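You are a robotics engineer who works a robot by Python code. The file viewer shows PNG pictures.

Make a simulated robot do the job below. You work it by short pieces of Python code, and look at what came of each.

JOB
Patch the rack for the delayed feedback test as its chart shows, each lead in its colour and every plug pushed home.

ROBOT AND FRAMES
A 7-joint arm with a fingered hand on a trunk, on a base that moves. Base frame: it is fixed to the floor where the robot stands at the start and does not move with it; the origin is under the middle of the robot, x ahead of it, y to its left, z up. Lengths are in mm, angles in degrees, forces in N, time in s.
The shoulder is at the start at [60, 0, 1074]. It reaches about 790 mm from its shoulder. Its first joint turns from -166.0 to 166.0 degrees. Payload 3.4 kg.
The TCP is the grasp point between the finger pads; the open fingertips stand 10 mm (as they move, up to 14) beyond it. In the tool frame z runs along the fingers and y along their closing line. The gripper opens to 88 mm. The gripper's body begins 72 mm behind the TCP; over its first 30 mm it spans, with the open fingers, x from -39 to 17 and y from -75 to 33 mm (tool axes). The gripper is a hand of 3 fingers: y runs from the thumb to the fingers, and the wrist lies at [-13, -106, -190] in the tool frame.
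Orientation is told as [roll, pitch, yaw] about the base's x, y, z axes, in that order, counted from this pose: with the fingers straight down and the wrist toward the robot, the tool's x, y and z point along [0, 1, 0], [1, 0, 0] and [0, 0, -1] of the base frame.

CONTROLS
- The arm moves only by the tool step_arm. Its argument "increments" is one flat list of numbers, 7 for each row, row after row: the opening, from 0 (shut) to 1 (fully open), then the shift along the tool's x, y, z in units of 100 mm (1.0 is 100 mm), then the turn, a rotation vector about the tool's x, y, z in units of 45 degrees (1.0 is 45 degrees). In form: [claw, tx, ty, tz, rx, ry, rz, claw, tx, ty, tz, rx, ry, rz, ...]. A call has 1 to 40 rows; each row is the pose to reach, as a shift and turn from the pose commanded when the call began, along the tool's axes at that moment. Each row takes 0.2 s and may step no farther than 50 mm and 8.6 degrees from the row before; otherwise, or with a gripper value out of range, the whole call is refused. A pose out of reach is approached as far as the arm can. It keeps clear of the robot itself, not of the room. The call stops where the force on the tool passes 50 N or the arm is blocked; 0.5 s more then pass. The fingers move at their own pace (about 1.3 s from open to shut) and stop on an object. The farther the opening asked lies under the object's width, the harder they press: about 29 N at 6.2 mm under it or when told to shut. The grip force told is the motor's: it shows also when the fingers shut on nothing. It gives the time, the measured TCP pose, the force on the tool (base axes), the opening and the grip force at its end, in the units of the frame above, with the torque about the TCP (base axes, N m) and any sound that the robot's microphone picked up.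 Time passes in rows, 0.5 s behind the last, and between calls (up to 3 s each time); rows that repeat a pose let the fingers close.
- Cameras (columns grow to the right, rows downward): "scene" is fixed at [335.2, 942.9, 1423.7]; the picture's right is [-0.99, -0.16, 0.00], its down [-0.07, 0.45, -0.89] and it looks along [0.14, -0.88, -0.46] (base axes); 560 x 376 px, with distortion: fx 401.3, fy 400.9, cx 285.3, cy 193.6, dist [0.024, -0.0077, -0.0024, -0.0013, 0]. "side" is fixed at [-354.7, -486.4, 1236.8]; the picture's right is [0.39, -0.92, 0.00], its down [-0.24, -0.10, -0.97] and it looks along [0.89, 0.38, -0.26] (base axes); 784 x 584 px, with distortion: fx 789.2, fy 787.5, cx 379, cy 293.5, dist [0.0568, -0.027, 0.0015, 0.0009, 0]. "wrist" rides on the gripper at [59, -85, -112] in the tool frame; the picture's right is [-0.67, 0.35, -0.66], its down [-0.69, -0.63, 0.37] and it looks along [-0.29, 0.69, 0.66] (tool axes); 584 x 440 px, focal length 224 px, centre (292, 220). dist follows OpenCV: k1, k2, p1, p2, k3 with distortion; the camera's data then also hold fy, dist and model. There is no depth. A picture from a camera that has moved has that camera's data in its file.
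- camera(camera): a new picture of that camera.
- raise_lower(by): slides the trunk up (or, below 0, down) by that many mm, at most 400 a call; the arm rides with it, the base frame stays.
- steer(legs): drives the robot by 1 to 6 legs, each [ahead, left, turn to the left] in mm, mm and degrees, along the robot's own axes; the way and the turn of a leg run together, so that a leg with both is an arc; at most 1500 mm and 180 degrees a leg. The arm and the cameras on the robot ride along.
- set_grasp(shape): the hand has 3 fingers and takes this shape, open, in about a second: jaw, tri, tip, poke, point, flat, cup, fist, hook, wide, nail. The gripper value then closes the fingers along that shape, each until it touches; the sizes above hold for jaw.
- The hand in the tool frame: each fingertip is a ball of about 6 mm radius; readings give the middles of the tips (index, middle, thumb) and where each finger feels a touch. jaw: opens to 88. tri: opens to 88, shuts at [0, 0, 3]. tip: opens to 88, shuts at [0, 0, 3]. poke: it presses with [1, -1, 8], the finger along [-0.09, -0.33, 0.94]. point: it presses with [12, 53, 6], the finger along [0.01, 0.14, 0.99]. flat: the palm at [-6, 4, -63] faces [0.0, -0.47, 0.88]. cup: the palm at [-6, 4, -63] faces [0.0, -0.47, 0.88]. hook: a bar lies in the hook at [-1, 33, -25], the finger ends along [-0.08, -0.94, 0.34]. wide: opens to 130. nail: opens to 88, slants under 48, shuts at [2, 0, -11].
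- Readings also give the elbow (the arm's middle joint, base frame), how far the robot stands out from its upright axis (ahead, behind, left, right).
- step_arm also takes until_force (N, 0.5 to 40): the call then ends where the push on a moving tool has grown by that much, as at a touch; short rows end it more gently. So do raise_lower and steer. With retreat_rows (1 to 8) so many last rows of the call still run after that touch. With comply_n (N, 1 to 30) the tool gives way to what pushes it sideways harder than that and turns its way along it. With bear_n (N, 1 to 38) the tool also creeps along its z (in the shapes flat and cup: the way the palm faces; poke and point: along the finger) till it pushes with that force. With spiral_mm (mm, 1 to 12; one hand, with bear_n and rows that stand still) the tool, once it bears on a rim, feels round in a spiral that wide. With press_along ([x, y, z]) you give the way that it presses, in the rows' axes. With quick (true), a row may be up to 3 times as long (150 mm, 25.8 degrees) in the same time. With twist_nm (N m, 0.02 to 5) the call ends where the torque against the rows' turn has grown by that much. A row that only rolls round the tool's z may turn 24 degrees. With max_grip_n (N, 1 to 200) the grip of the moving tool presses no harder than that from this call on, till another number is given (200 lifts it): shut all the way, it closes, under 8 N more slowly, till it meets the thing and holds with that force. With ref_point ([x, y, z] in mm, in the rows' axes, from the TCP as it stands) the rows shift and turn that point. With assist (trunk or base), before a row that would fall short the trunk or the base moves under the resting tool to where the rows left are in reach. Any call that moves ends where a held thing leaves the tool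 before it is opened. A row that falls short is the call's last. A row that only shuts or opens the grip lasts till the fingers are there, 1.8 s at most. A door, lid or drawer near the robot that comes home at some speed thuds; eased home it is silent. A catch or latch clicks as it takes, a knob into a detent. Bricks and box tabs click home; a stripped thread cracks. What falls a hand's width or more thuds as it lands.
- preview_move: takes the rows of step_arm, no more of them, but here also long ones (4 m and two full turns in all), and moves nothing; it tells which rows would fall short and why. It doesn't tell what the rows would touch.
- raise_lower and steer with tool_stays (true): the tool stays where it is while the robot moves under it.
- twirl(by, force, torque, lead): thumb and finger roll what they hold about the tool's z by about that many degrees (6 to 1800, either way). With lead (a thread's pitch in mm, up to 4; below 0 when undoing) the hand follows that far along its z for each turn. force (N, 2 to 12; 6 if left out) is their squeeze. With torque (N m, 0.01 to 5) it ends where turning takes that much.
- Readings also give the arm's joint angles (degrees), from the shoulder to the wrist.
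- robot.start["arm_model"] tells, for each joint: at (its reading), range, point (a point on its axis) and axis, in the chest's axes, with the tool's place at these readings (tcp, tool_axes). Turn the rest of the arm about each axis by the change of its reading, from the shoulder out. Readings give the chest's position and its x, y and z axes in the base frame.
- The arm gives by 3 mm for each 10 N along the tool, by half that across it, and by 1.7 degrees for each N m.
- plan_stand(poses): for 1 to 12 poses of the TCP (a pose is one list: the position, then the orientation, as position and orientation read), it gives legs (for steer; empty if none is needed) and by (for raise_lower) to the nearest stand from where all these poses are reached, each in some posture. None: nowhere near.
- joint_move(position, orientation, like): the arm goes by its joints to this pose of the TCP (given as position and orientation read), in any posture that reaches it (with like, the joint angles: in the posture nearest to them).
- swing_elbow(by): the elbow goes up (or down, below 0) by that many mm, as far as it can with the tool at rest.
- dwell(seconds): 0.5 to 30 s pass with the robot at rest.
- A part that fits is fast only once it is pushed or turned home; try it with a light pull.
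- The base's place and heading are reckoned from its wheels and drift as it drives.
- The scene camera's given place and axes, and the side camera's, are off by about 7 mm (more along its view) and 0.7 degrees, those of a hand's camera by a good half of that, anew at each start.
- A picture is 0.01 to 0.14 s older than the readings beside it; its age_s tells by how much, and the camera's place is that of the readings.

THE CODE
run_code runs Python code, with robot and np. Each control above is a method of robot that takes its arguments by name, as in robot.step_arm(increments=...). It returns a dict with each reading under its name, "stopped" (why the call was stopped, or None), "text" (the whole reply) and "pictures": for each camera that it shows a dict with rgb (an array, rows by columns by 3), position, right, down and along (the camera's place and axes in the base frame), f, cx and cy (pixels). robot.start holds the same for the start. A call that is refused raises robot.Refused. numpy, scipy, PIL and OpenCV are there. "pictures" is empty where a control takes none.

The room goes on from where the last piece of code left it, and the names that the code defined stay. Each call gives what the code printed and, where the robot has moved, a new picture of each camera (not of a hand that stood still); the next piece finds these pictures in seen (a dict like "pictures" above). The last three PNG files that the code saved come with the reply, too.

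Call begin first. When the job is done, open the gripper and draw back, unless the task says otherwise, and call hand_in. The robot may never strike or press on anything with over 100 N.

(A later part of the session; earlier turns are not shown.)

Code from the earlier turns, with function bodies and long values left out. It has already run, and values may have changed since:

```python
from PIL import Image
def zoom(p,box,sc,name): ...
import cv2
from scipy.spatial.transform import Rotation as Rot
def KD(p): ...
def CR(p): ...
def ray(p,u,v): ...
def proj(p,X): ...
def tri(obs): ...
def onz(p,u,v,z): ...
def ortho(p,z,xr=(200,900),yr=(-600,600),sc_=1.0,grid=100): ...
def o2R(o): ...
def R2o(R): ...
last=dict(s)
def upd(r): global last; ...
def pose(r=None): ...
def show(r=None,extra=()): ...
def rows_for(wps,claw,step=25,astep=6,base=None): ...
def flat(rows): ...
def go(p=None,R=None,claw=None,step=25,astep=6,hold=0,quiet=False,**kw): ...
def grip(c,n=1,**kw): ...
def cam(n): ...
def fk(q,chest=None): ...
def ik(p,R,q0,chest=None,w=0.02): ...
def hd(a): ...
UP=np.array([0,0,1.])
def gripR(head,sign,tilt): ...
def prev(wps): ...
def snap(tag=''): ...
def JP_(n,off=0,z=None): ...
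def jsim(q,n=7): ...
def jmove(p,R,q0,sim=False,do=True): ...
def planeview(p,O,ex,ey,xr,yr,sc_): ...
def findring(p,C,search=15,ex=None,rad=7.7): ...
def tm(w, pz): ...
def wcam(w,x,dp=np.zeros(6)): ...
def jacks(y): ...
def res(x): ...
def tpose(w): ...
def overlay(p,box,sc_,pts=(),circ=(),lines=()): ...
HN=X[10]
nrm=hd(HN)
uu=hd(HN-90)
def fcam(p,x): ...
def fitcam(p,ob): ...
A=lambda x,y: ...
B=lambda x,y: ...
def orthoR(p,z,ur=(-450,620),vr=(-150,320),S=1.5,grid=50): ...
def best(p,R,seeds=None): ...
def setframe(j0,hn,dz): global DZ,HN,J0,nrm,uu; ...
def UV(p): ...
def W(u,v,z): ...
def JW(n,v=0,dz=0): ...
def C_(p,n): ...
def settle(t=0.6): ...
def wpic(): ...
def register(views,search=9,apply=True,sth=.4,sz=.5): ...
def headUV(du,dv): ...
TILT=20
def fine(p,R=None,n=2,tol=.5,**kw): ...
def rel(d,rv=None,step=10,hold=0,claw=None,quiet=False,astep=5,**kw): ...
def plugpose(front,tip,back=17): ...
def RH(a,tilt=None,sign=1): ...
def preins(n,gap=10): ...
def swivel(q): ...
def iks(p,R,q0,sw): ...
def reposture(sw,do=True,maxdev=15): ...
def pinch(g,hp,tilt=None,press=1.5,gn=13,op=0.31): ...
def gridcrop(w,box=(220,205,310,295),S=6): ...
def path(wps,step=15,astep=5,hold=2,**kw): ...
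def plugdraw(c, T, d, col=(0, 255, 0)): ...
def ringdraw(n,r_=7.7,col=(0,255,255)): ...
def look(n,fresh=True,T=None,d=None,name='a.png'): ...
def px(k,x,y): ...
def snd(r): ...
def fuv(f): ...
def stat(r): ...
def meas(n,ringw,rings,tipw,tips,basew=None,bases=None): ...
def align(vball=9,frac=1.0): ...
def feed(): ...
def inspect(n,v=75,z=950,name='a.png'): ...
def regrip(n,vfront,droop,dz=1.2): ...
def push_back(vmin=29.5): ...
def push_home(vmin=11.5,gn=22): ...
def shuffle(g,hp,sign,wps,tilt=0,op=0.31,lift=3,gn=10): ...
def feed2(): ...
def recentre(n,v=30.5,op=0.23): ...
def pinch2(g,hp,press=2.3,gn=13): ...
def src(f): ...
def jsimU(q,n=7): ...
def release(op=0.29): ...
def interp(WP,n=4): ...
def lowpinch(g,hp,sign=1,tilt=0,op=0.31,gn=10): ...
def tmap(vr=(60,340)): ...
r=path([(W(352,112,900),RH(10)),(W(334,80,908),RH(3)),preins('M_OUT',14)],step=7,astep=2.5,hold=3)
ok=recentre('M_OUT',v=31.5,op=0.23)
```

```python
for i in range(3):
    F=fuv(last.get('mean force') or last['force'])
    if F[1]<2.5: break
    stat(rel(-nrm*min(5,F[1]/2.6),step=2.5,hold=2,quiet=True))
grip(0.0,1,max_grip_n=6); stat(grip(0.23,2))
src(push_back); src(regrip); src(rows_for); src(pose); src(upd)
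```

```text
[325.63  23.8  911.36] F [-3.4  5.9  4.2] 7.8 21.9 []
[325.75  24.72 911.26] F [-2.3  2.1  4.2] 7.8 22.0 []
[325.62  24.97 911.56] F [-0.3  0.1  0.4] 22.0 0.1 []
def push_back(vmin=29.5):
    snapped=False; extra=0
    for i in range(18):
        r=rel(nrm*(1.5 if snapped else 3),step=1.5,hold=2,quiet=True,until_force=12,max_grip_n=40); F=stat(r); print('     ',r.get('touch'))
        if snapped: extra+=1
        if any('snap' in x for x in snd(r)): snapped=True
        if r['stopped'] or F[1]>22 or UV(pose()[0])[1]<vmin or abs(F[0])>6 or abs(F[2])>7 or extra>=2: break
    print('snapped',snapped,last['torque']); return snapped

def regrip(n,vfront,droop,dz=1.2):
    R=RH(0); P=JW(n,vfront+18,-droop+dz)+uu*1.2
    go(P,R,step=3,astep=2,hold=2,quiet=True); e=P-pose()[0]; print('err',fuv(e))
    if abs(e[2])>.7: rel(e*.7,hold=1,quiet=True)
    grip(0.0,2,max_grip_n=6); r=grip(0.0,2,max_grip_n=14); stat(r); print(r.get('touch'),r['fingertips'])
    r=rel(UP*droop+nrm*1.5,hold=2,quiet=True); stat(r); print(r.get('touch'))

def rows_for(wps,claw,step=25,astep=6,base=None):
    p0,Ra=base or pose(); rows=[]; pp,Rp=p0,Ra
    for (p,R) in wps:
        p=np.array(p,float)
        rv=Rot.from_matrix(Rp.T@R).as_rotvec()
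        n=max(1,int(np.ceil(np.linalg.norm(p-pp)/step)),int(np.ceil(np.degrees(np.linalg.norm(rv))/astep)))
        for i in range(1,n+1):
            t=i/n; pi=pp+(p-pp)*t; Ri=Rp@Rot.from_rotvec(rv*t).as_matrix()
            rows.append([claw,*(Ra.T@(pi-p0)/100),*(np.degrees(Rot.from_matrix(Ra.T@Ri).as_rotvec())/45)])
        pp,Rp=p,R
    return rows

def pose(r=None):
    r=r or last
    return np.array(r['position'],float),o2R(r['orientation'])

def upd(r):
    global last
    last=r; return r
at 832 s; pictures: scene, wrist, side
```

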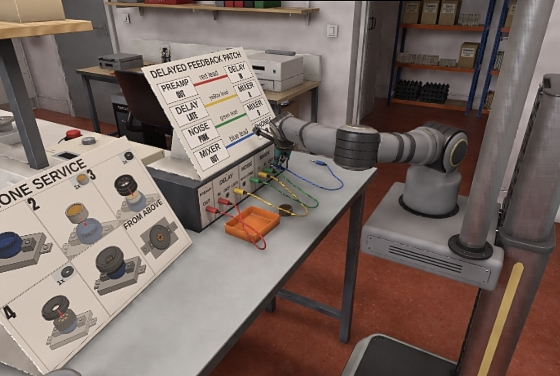

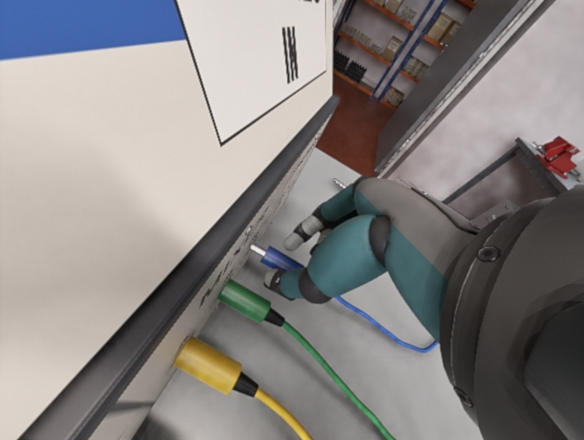

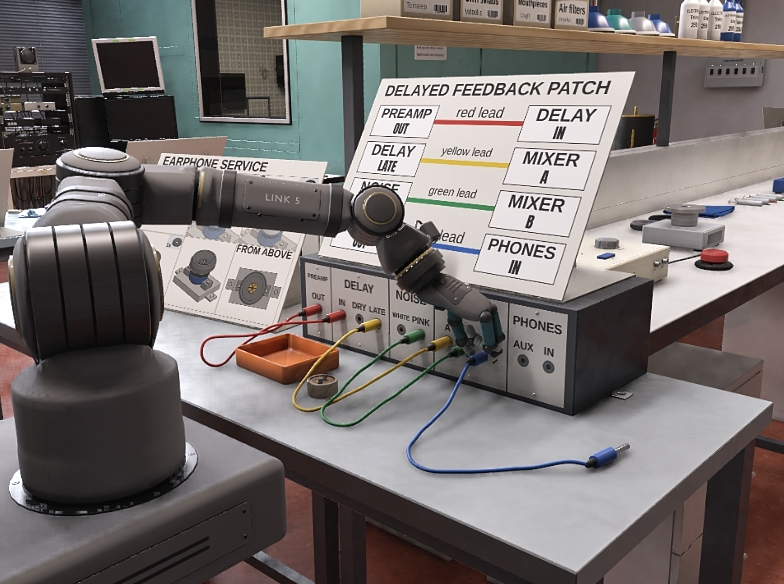

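```python
print(UV(JW('M_OUT')))
def regrip2(n,v,du=0.3,dz=1.8):
    P=JW(n,v,dz)+uu*du; R=RH(0,21)
    for i in range(3):
        p0,Ra=pose(); r=rel((P-p0)*(1 if i==0 else .7),np.degrees(Rot.from_matrix(R@Ra.T).as_rotvec()),step=2,astep=1.5,hold=3,quiet=True)
        e=P-(pose()[0]+wpic()['tp'][0])/2; print('err',fuv(e))
        if abs(e[2])<.8 and abs(e@uu)<1.0: break
    grip(0.0,2,max_grip_n=6); r=grip(0.0,3,max_grip_n=14); F=stat(r); t=r.get('touch'); print(t,r['fingertips'])
    return abs(F[2])<1.5 and abs(F[0])<1.8 and t and t[0] and t[2] and abs((t[0][2]+t[2][2])/2-2.7)<1.4
def push_home2(vmin=11.5,gn=24):
    r=grip(0.0,1,max_grip_n=gn); snapped=False; extra=0; corr=np.zeros(3)
    for i in range(16):
        r=rel(nrm*(1.5 if snapped else 3.0)+corr,step=1.6,hold=0 if not snapped else 2,quiet=True,until_force=13); F=stat(r); print('      ',r.get('touch'))
        corr=np.zeros(3)
        if abs(F[0])>2: corr+=uu*np.sign(F[0])*0.7
        if F[2]>2.5: corr-=UP*0.8
        if snapped: extra+=1
        if any('snap' in x for x in snd(r)): snapped=True
        if r['stopped'] or F[1]>24 or UV(pose()[0])[1]<vmin or abs(F[0])>6 or abs(F[2])>6 or extra>=2: break
    print('snapped',snapped,last['torque']); return snapped
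ok=regrip2('M_OUT',31.5)
if ok and push_home2():
    release(0.25); w5=inspect('M_OUT')
else:
    look('M_OUT',T=JW('M_OUT',-30),d=nrm)
```

```text
[324.44  -0.   905.96]
err [-0.7  0.1  1.6]
err [-0.4  0.4  0.7]
[325.53  30.73 907.76] F [ 0.3  0.8 -0.3] 9.0 14.2 []
[[1.1, 7.0, 3.1], None, [0.3, -8.1, 1.9]] [[1.1, 8.8, 3.2], [-7.6, -1.8, -48.4], [-1.0, -12.5, 2.1]]
[324.94  29.66 907.46] F [ 0.2  5.4 -1.2] 7.3 24.3 []
       [[1.8, 5.9, 3.2], None, [0.5, -6.7, 2.1]]
[326.56  28.24 906.46] F [-0.6 10.5  0. ] 7.3 23.7 []
       [[1.2, 6.4, 2.7], None, [-1.7, -6.8, 2.0]]
[324.15  25.6  906.76] F [-0.4  9.6 -0.1] 7.0 24.0 []
       [[0.9, 6.1, 2.6], None, [-1.2, -7.7, 2.9]]
[325.26  22.13 906.76] F [0.3 9.9 0.2] 7.0 24.0 []
       [[1.2, 6.4, 2.8], None, [-0.4, -7.6, 2.1]]
[324.91  20.24 905.86] F [-0.6  9.4 -0.2] 7.1 25.1 ['heard: snap']
       [[0.7, 6.1, 3.4], None, [-0.3, -7.5, 1.9]]
[324.73  19.13 907.56] F [-0.9 11.6  0.1] 7.1 23.3 []
       [[0.8, 6.9, 2.9], None, [0.1, -7.0, 2.1]]
[324.79  18.69 907.56] F [-0.8 14.2 -0. ] 7.0 23.5 []
       [[1.1, 6.6, 2.9], None, [-0.3, -7.5, 2.4]]
snapped True [0.02, 0.0, 0.02]
[325.65  19.02 906.86] F [-0.6  5.8 -0.1] 7.1 24.3 []
[324.28  20.57 906.26] F [0.3 2.3 0. ] 7.0 24.0 []
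[324.34  20.44 906.46] F [ 0.1  0.5 -0.1] 20.5 0.0 []
[325.2   33.71 937.86] F [0.3 1.4 0. ] 20.4 0.1 []
time=850.1; stopped=None; position=[513.4, -209.9, 949.3]; orientation=[20.4, 0.0, -109.5]; force=[-0.3, -1.0, 0.5]; torque=[-0.02, 0.01, -0.02]; gripper_width=20.4; finger_force=0.1; joint angles=[-76.2, 73.8, -90.4, 117.1, 52.5, 46.8, 67.2]
at 851 s; pictures: scene, wrist, side, a.png
```

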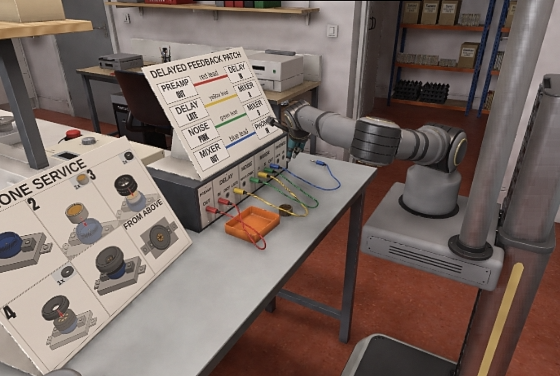

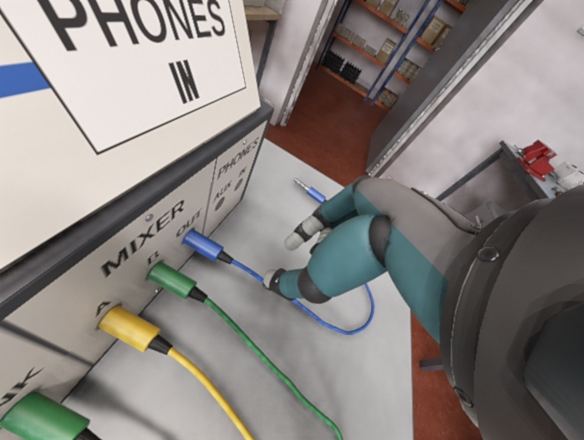

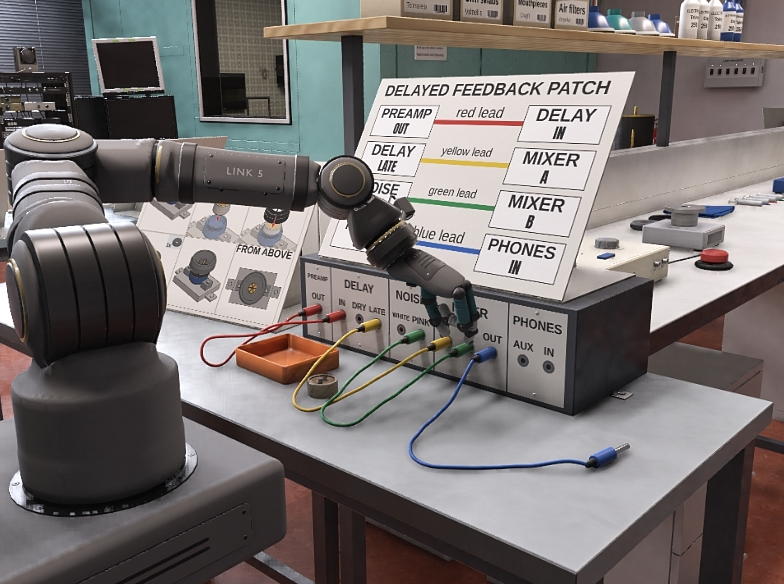

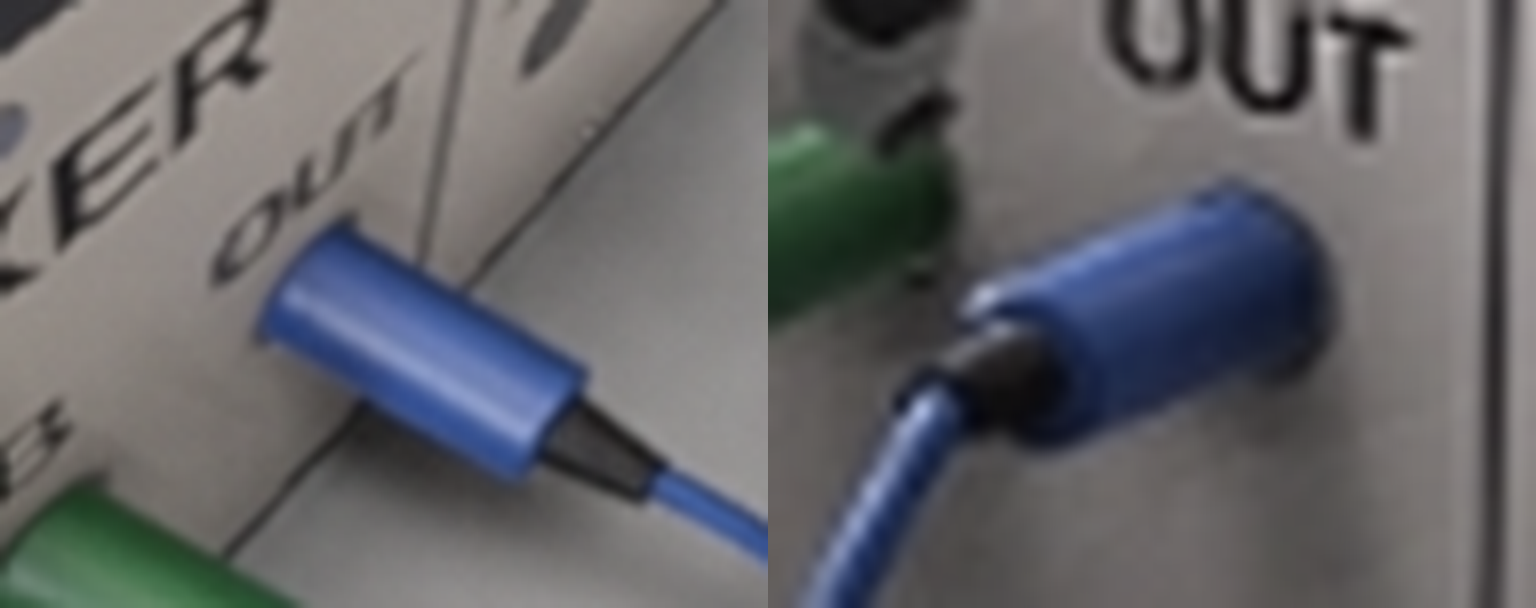

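```python
r=go(W(430,100,965),RH(-10),step=15,claw=0.31)
r=go(W(520,88,935),RH(-20),step=15); settle(); w2=wpic()
Image.fromarray(orthoR(w2,858,(465,585),(30,140),8,10)).save('a.png'); print(swivel(np.array(last['joint angles'])))
```

```text
time=852.9; stopped=None; position=[455.6, -304.5, 963.5]; orientation=[20.0, 0.0, -119.0]; force=[0.3, 0.2, 0.6]; torque=[-0.01, -0.05, -0.02]; gripper_width=25.7; finger_force=0.0; joint angles=[-62.3, 70.1, -91.8, 118.5, 52.6, 44.2, 60.2]
time=854.8; stopped=None; position=[436.1, -390.1, 933.3]; orientation=[19.6, -0.1, -129.5]; force=[-0.2, 0.2, 0.0]; torque=[-0.02, -0.04, 0.02]; gripper_width=25.7; finger_force=0.1; joint angles=[-42.4, 73.9, -85.0, 106.7, 53.5, 44.2, 65.2]
73.59356416290261
at 855 s; pictures: scene, wrist, side, a.png
```

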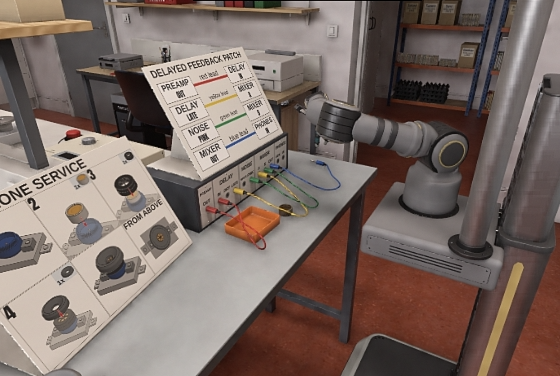

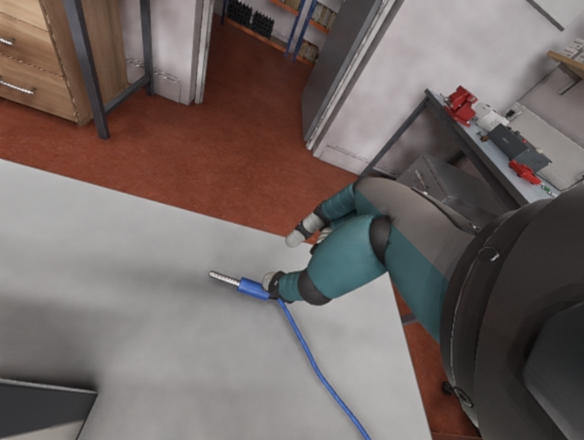

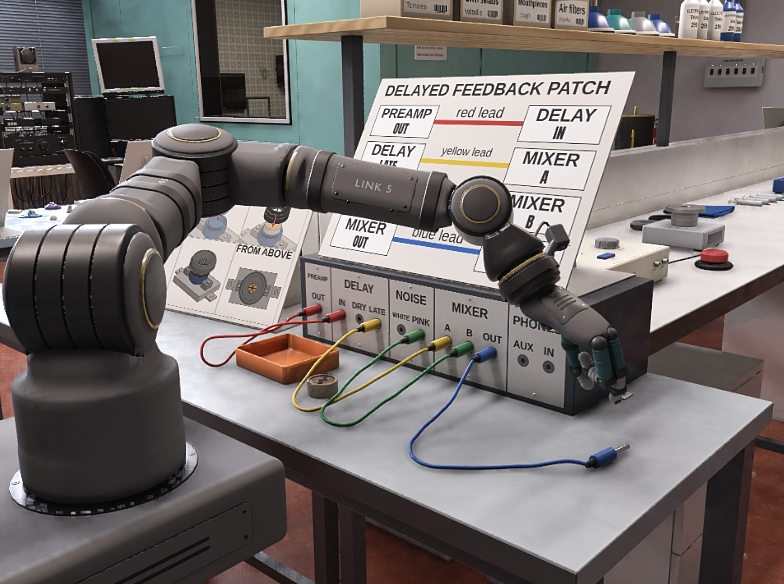

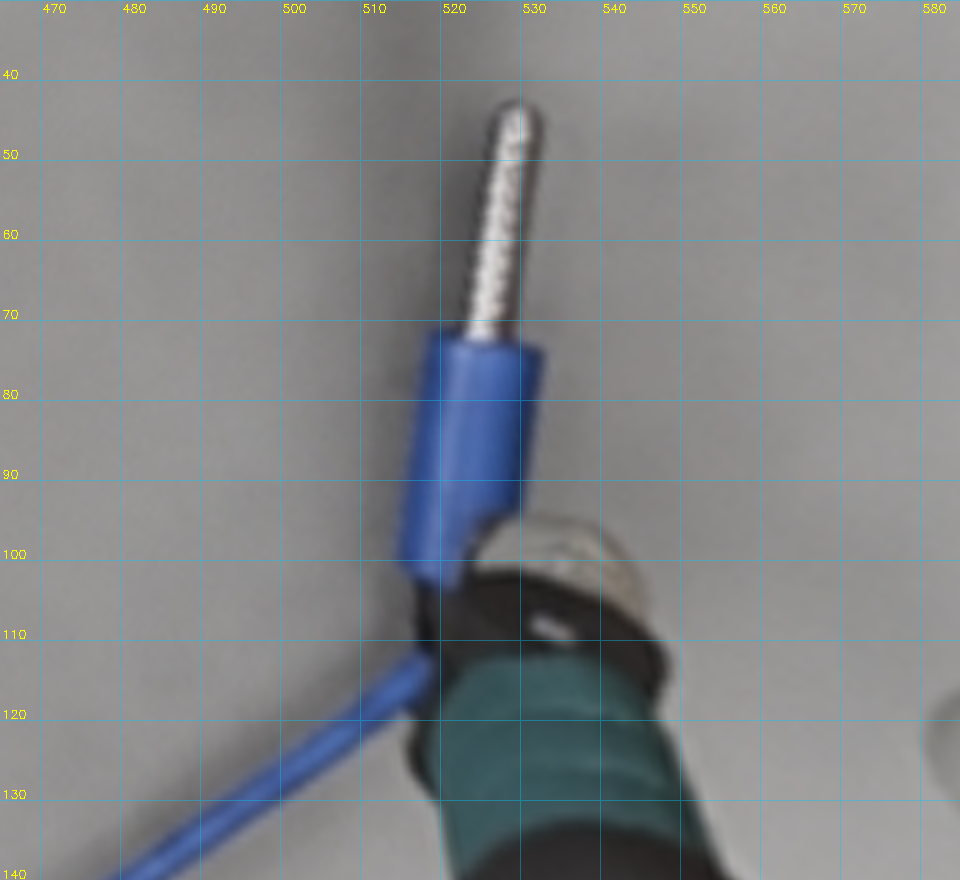

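```python
g,hp=plugpose((525.6,72.4),(529.8,42.5),back=18.5); print(g,hp-HN)
r=go(W(*g,895),gripR(hp,1,TILT),step=10,claw=0.31)
ok=pinch2(g,hp)
if ok:
    r=path([(W(500,92,898),RH(-6)),(W(430,80,908),RH(-2)),preins('P_IN',14)],step=9,astep=2.5,hold=3); print(r.get('touch'))
    look('P_IN')
```

```text
[523.03  90.72] -7.9959204460400315
time=856.7; stopped=None; position=[432.6, -396.2, 894.9]; orientation=[19.8, -0.1, -117.7]; force=[-0.1, -0.5, 0.3]; torque=[-0.04, 0.01, 0.02]; gripper_width=25.7; finger_force=0.0; joint angles=[-39.0, 66.3, -75.1, 112.6, 62.4, 27.5, 45.1]
time=860.7; stopped=stopped in row 10: the force on the tool changed by as much as was asked; the commanded pose now lies on the row's line, as far along as the tool got; position=[432.0, -393.5, 861.1]; orientation=[20.2, 0.2, -117.2]; force=[-0.8, 0.1, 0.6]; torque=[0.01, -0.02, -0.02]; gripper_width=27.1; finger_force=0.0; joint angles=[-36.1, 66.5, -68.5, 112.9, 66.3, 21.4, 42.7]
   uvz [523.23  91.67 861.76]
touch [None, None, [-5.1, -21.8, 9.8]] aim [523.03  90.72]
pressed [-0.43, 0.87, 5.07] [None, None, [-5.2, -21.8, 9.6]] [522.72  91.43 861.56]
time=864.1; stopped=None; position=[433.6, -392.8, 859.8]; orientation=[20.4, 0.2, -117.2]; force=[0.7, 0.7, 4.7]; torque=[0.06, 0.0, -0.01]; gripper_width=9.6; finger_force=13.3; joint angles=[-36.2, 66.6, -68.4, 112.8, 66.3, 21.3, 43.0]; fingertips=[[1.3, 9.6, 3.0], [-6.5, -1.8, -45.3], [1.0, -11.8, 1.7]]; touch=[[0.3, 6.1, 2.8], None, [0.3, -8.7, 3.2]]
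[522.04  90.4  860.46]
time=865.2; stopped=None; position=[433.3, -394.4, 870.4]; orientation=[20.3, 0.2, -117.2]; force=[0.0, 0.2, -0.5]; torque=[0.04, -0.01, 0.01]; gripper_width=8.4; finger_force=6.1; joint angles=[-37.1, 66.1, -70.2, 113.1, 65.0, 22.7, 43.5]; fingertips=[[1.1, 10.4, 2.7], [-7.3, -1.4, -50.2], [1.0, -11.9, 3.5]]; touch=[[0.9, 6.1, 3.0], None, [0.9, -7.8, 2.7]]
time=869.1; stopped=None; position=[499.6, -294.1, 908.2]; orientation=[19.9, -0.3, -109.5]; force=[0.9, 0.9, 0.3]; torque=[-0.03, -0.02, 0.01]; gripper_width=10.0; finger_force=5.5; joint angles=[-59.1, 68.2, -79.4, 115.4, 56.4, 32.3, 56.6]
   uvz [407.02  60.96 908.86]
[[0.5, 5.9, 3.2], None, [1.4, -6.9, 1.7]]
drawn tip rel. jack u,v,z [-1.85 14.73 -1.23] yaw -0.030248338011131415 pitch 0.042024317039011154
at 869 s; pictures: scene, wrist, side, a.png
```

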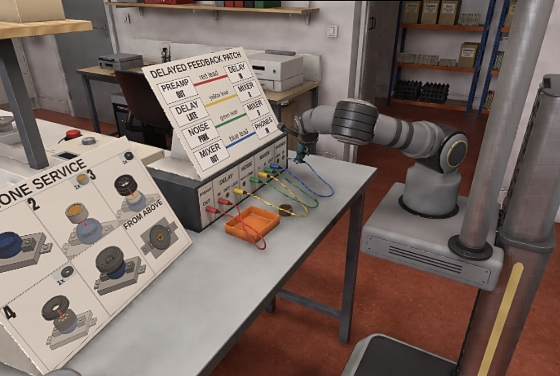

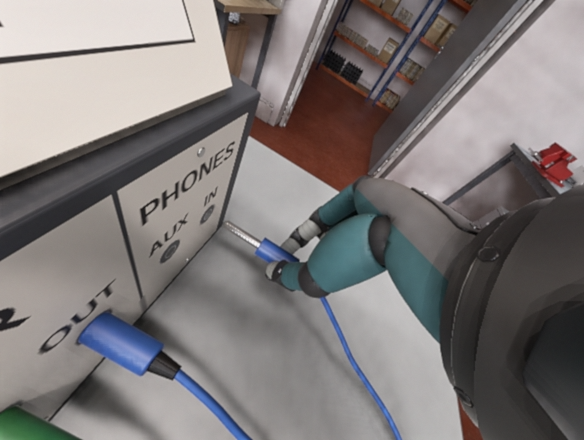

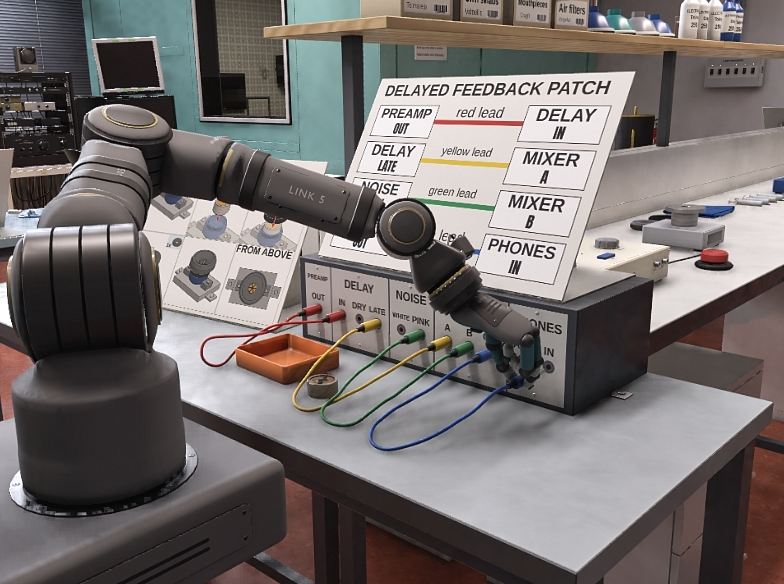

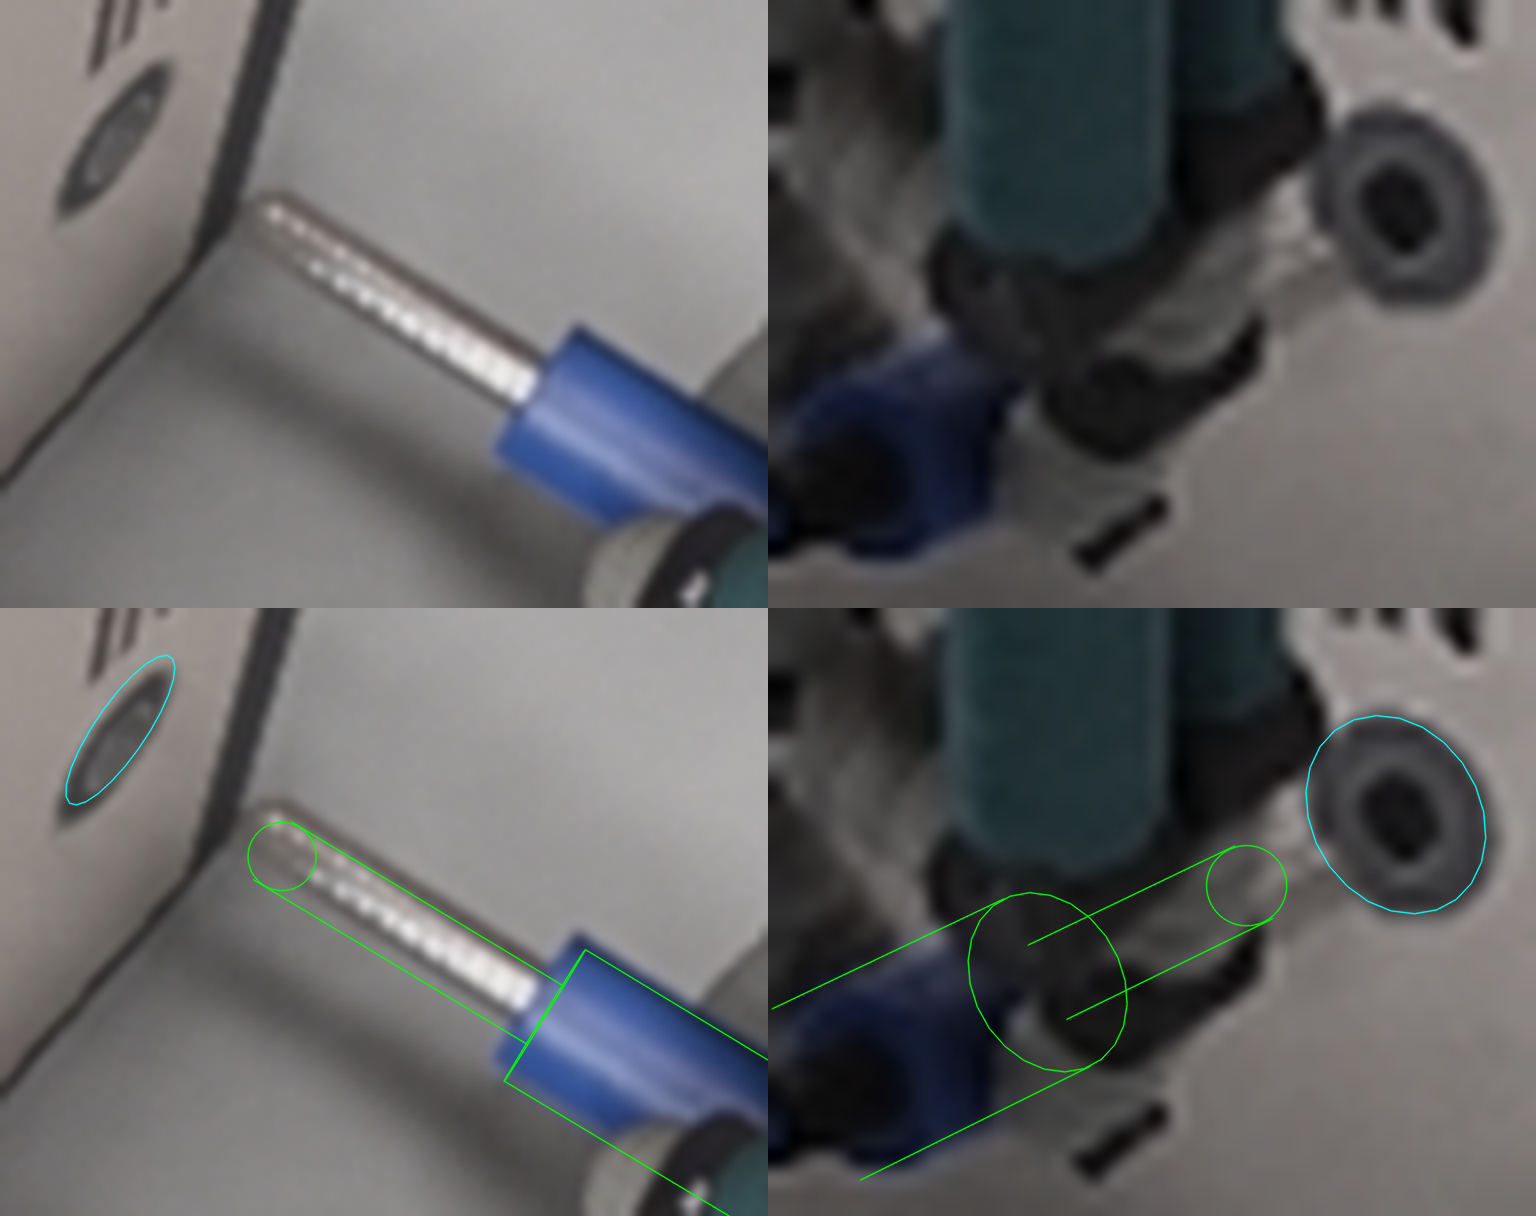

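```python
meas('P_IN',(113,142),(1403,208),(276,223),(1312,270)); align(); print(feed2()); look('P_IN')
```

```text
tip ball rel [ 1.71 15.54 -0.24] [0.03 0.03]
time=872.8; stopped=stopped in row 11: the force on the tool changed by as much as was asked; the commanded pose now lies on the row's line, as far along as the tool got; position=[522.8, -301.0, 907.2]; orientation=[19.9, -0.3, -109.5]; force=[-1.7, -0.6, -0.2]; torque=[0.0, 0.02, 0.01]; gripper_width=10.5; finger_force=8.7; joint angles=[-55.9, 71.3, -79.5, 108.9, 56.3, 35.7, 59.0]
   uvz [405.81  36.79 907.86]
first stop [405.81  36.79 907.86] [[1.1, 6.0, 3.2], None, [1.5, -7.5, 3.0]]
[405.22  35.72 908.66] F [-0.5  4.6 -0.1] 9.8 12.4 []
       [[0.8, 5.5, 2.9], None, [-0.4, -6.5, 2.7]]
[404.85  32.25 908.06] F [ 1.6  3.7 -0.3] 9.9 13.0 []
       [[1.2, 5.3, 3.5], None, [1.0, -7.4, 2.5]]
[404.24  29.92 908.86] F [-0.   5.9 -0.4] 9.9 12.6 []
       [[0.6, 6.6, 2.9], None, [0.3, -6.6, 1.5]]
[405.72  27.49 909.66] F [0.6 9.3 0. ] 9.4 13.2 []
       [[1.2, 6.3, 2.9], None, [0.4, -6.4, 1.7]]
True
drawn tip rel. jack u,v,z [ -1.39 -19.32  -0.44] yaw -0.16706794632633032 pitch -0.20117945181336186
at 877 s; pictures: scene, wrist, side, a.png
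```

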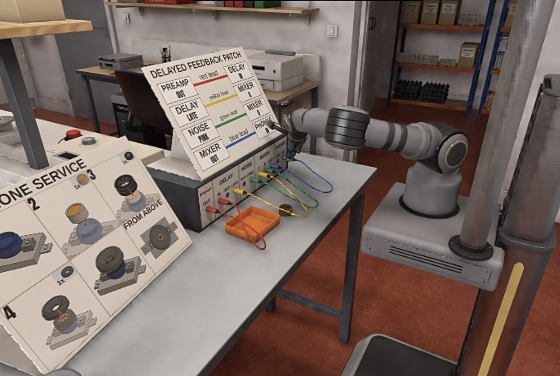

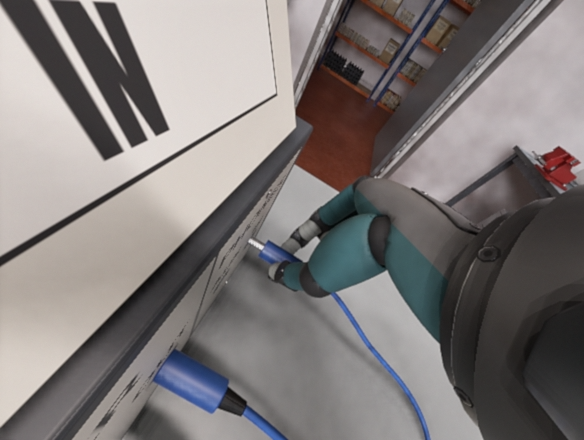

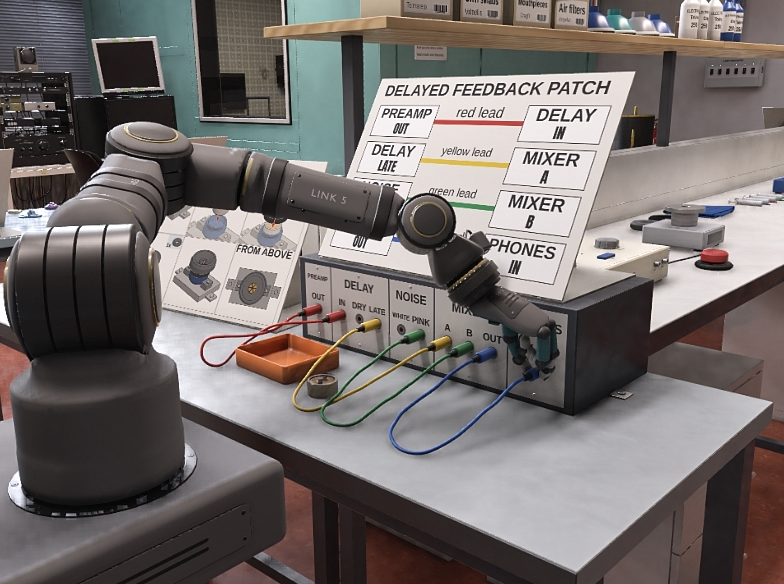

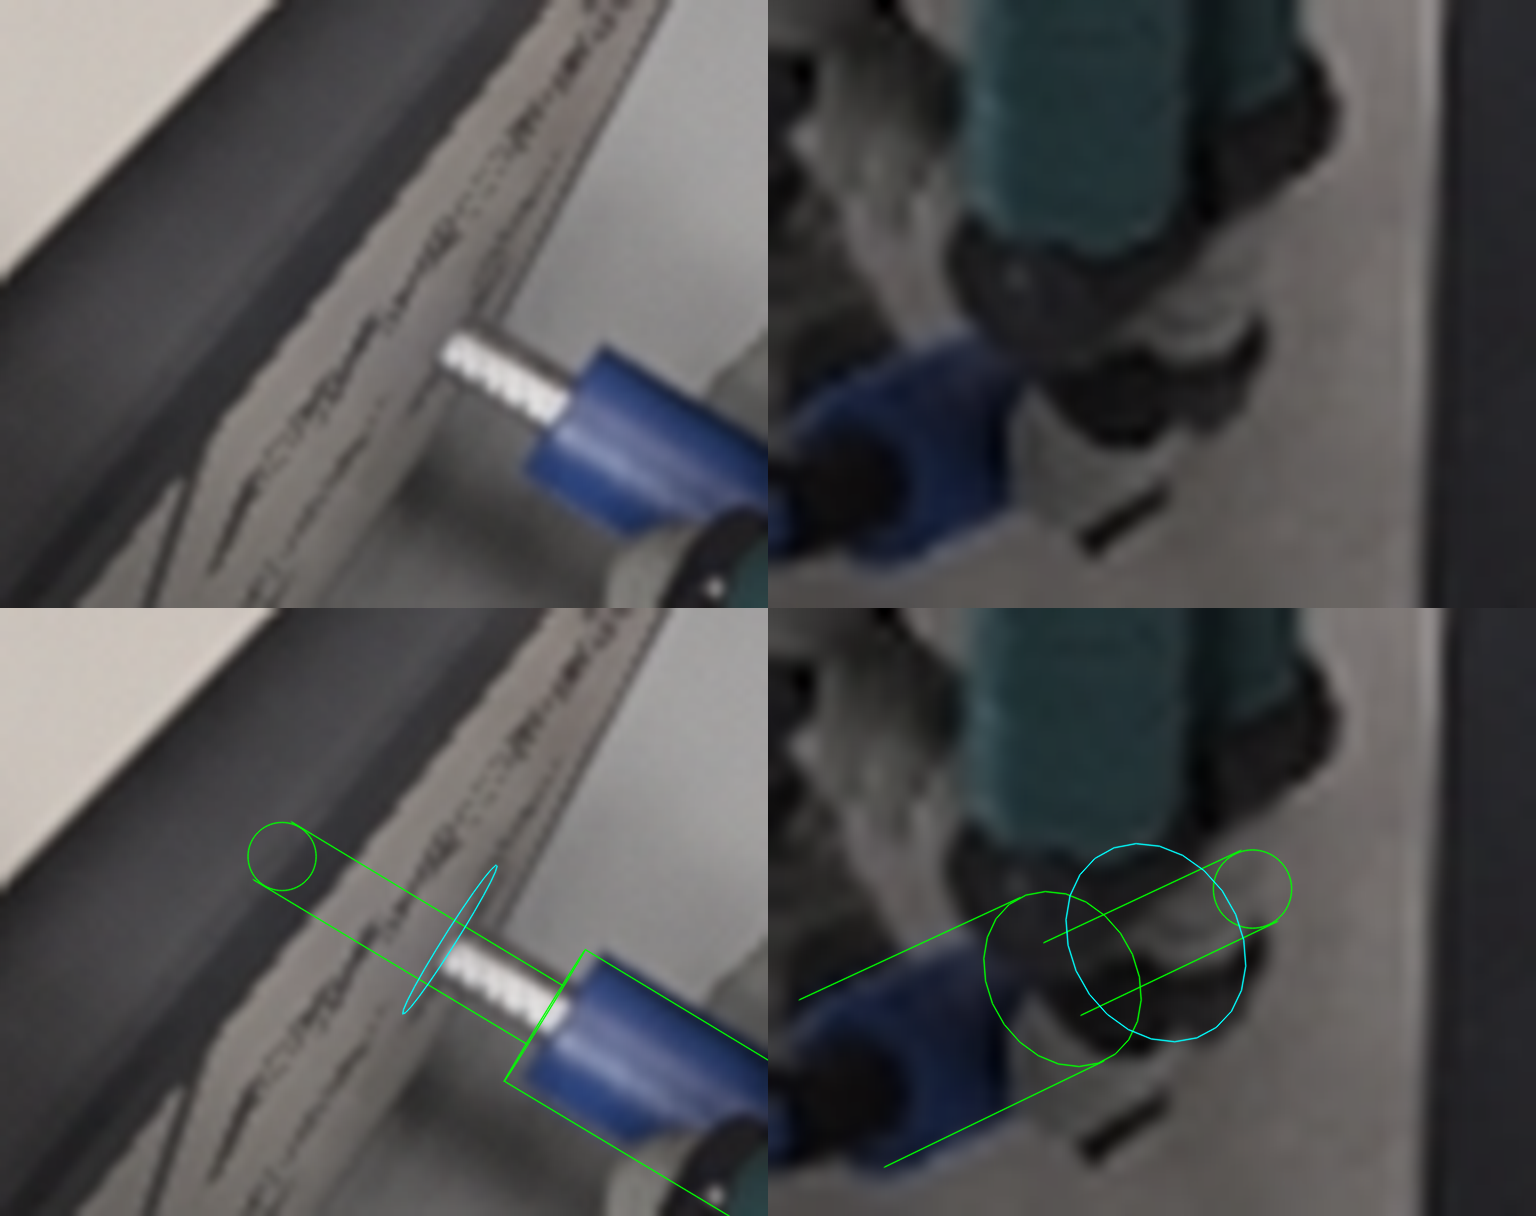

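```python
F=fuv(last['force'])
if F[1]>3: stat(rel(-nrm*F[1]/3,quiet=True))
grip(0.0,1,max_grip_n=6); grip(0.24,2)
ok=regrip2('P_IN',31.0,du=-0.3)
if ok and push_home2():
    release(0.29); w5=inspect('P_IN')
else:
    look('P_IN',T=JW('P_IN',-30),d=nrm)
```

```text
[406.25  29.   908.96] F [ 0.7  4.6 -0.4] 8.9 13.4 []
err [ 1.8  1.4 -0.3]
err [-0.1 -0.7  0.9]
err [-0.   0.3 -0.1]
[405.48  30.44 907.86] F [0.6 0.1 0. ] 7.6 13.6 []
[[1.7, 7.3, 2.9], None, [0.5, -6.9, 2.0]] [[0.4, 9.8, 4.0], [-7.1, -2.0, -48.9], [1.0, -11.0, 1.7]]
[404.84  29.81 906.46] F [ 1.6  4.  -1. ] 6.6 24.2 []
       [[1.2, 6.8, 2.8], None, [-0.1, -6.6, 2.4]]
[405.19  28.1  908.16] F [ 0.9  8.3 -0.3] 6.6 23.4 []
       [[1.3, 7.4, 2.5], None, [-0.8, -5.6, 1.0]]
[405.96  26.98 907.36] F [-0.8 12.8 -0.1] 6.1 23.7 []
       [[0.6, 7.7, 2.7], None, [-1.3, -6.3, 1.6]]
[405.59  25.63 907.66] F [ 0.5 16.2  0.5] 6.1 24.3 []
       [[0.6, 6.4, 2.5], None, [-2.6, -5.0, 1.5]]
[406.99  20.89 906.86] F [ 0.9 12.4  0.2] 6.1 24.1 []
       [[0.7, 7.2, 2.9], None, [-0.5, -5.5, 2.6]]
[406.24  17.23 907.06] F [-0.4 12.2 -0.3] 6.1 24.4 ['heard: snap']
       [[1.2, 7.0, 2.9], None, [-1.6, -6.1, 1.9]]
[406.85  15.96 906.76] F [ 0.2 12.7  0.4] 6.1 24.4 []
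       [[1.4, 6.4, 2.3], None, [-1.3, -7.2, 2.0]]
[406.94  15.61 906.76] F [-1.5 14.6 -0. ] 6.1 23.8 []
       [[0.4, 7.5, 3.4], None, [-1.3, -7.2, 1.6]]
snapped True [0.04, 0.05, -0.03]
[406.82  16.5  906.66] F [ 1.   8.5 -0.2] 6.1 24.0 []
[406.15  17.58 907.46] F [1.8 1.5 0.3] 6.1 24.1 []
[405.51  17.28 908.16] F [ 0.6  0.2 -0.9] 26.4 0.1 []
[404.51  33.11 938.16] F [ 0.5 -0.6 -0.4] 26.5 0.0 []
time=900.7; stopped=None; position=[487.7, -289.3, 950.3]; orientation=[20.2, 0.1, -109.4]; force=[0.1, -0.8, 0.2]; torque=[0.02, -0.01, -0.01]; gripper_width=26.5; finger_force=0.1; joint angles=[-63.2, 65.0, -86.9, 117.8, 53.3, 36.7, 54.7]
at 901 s; pictures: scene, wrist, side, a.png
```

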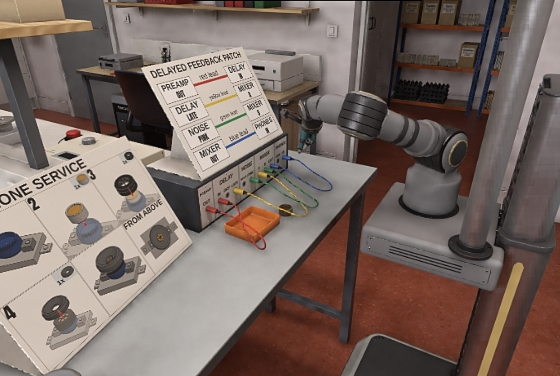

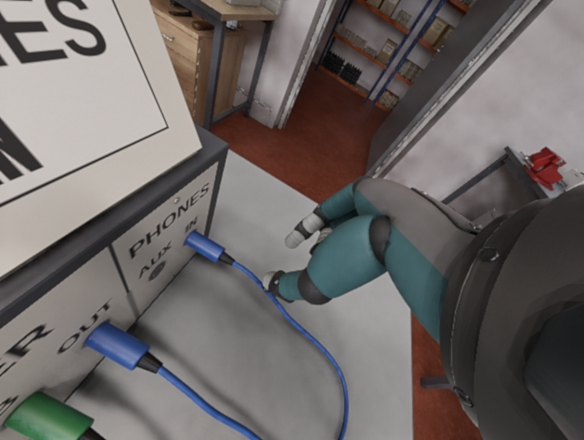

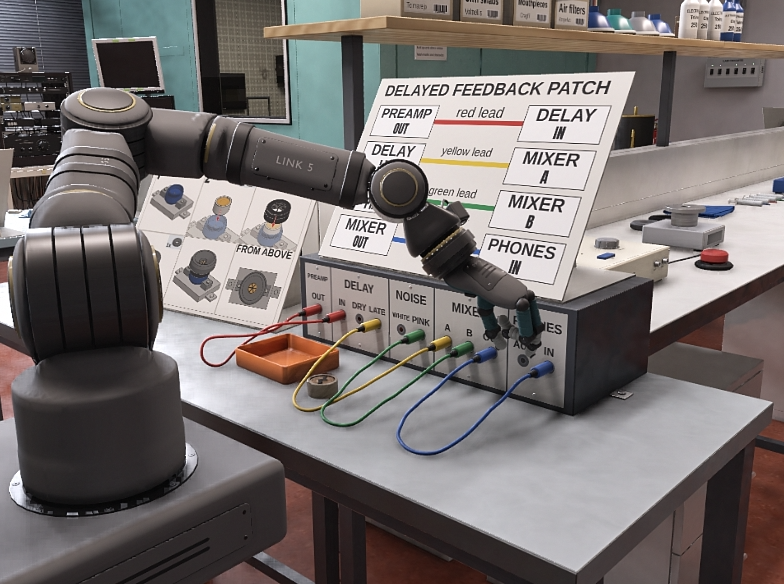

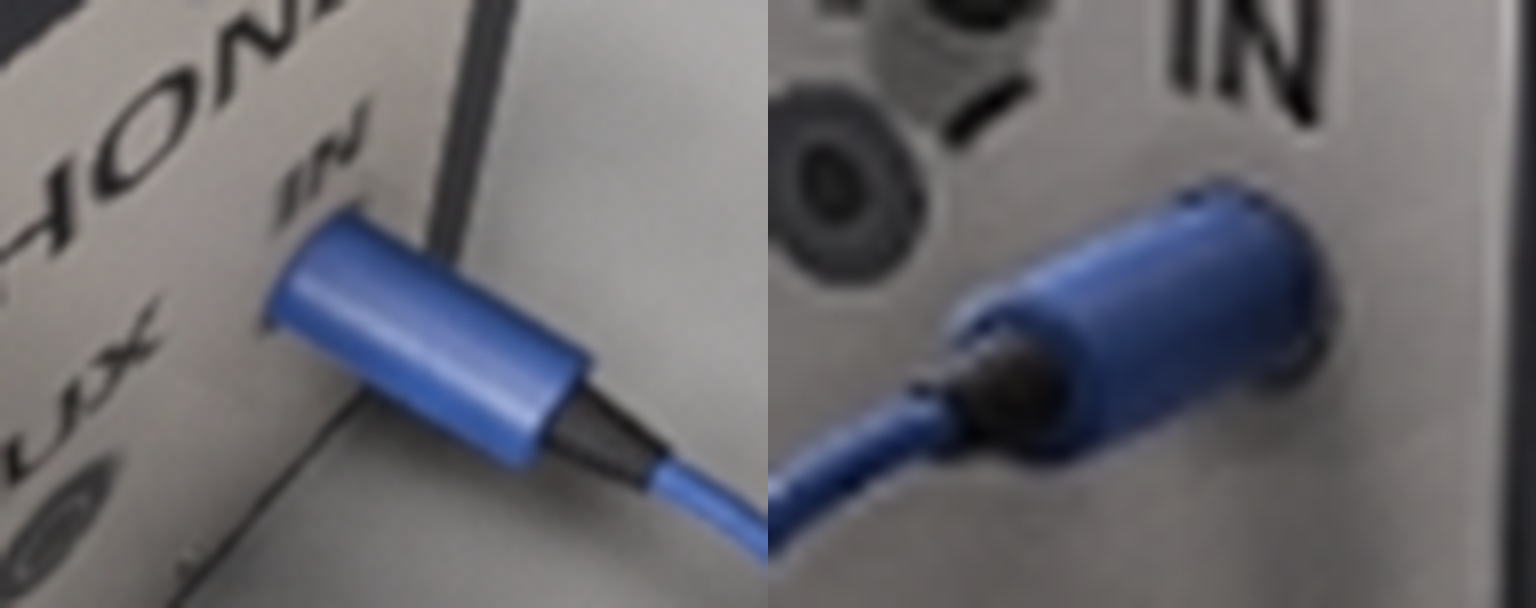

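```python
tiles=[]
for u,ns in [(390,['P_IN','M_OUT']),(290,['B','A']),(190,['PINK','D_LATE']),(60,['D_IN','PRE_OUT'])]:
    r=go(W(u,52,965),RH(0),step=15,quiet=True); settle(); w=wpic()
    for n in ns:
        c=proj(w,JW(n,14)); h=int(np.linalg.norm(proj(w,JW(n,30))-proj(w,JW(n,0)))*0.95)
        x0,y0=int(c[0])-h,int(c[1])-h
        im=cv2.resize(np.ascontiguousarray(w['rgb'][max(y0,0):y0+2*h,max(x0,0):x0+2*h]),(360,360),interpolation=cv2.INTER_CUBIC)
        cv2.putText(im,n,(5,350),0,.8,(255,255,0),2); tiles.append(im)
Image.fromarray(np.vstack([np.hstack(tiles[:4]),np.hstack(tiles[4:])])).save('a.png'); show()
```

```text
time=911.4; stopped=None; position=[624.6, 28.9, 966.5]; orientation=[20.2, 0.0, -109.3]; force=[0.5, -0.7, 0.3]; torque=[-0.01, 0.0, 0.01]; gripper_width=26.5; finger_force=0.0; joint angles=[-81.2, 81.0, -90.6, 73.2, 41.8, 81.3, 106.6]
at 911 s; pictures: scene, wrist, side, a.png
```

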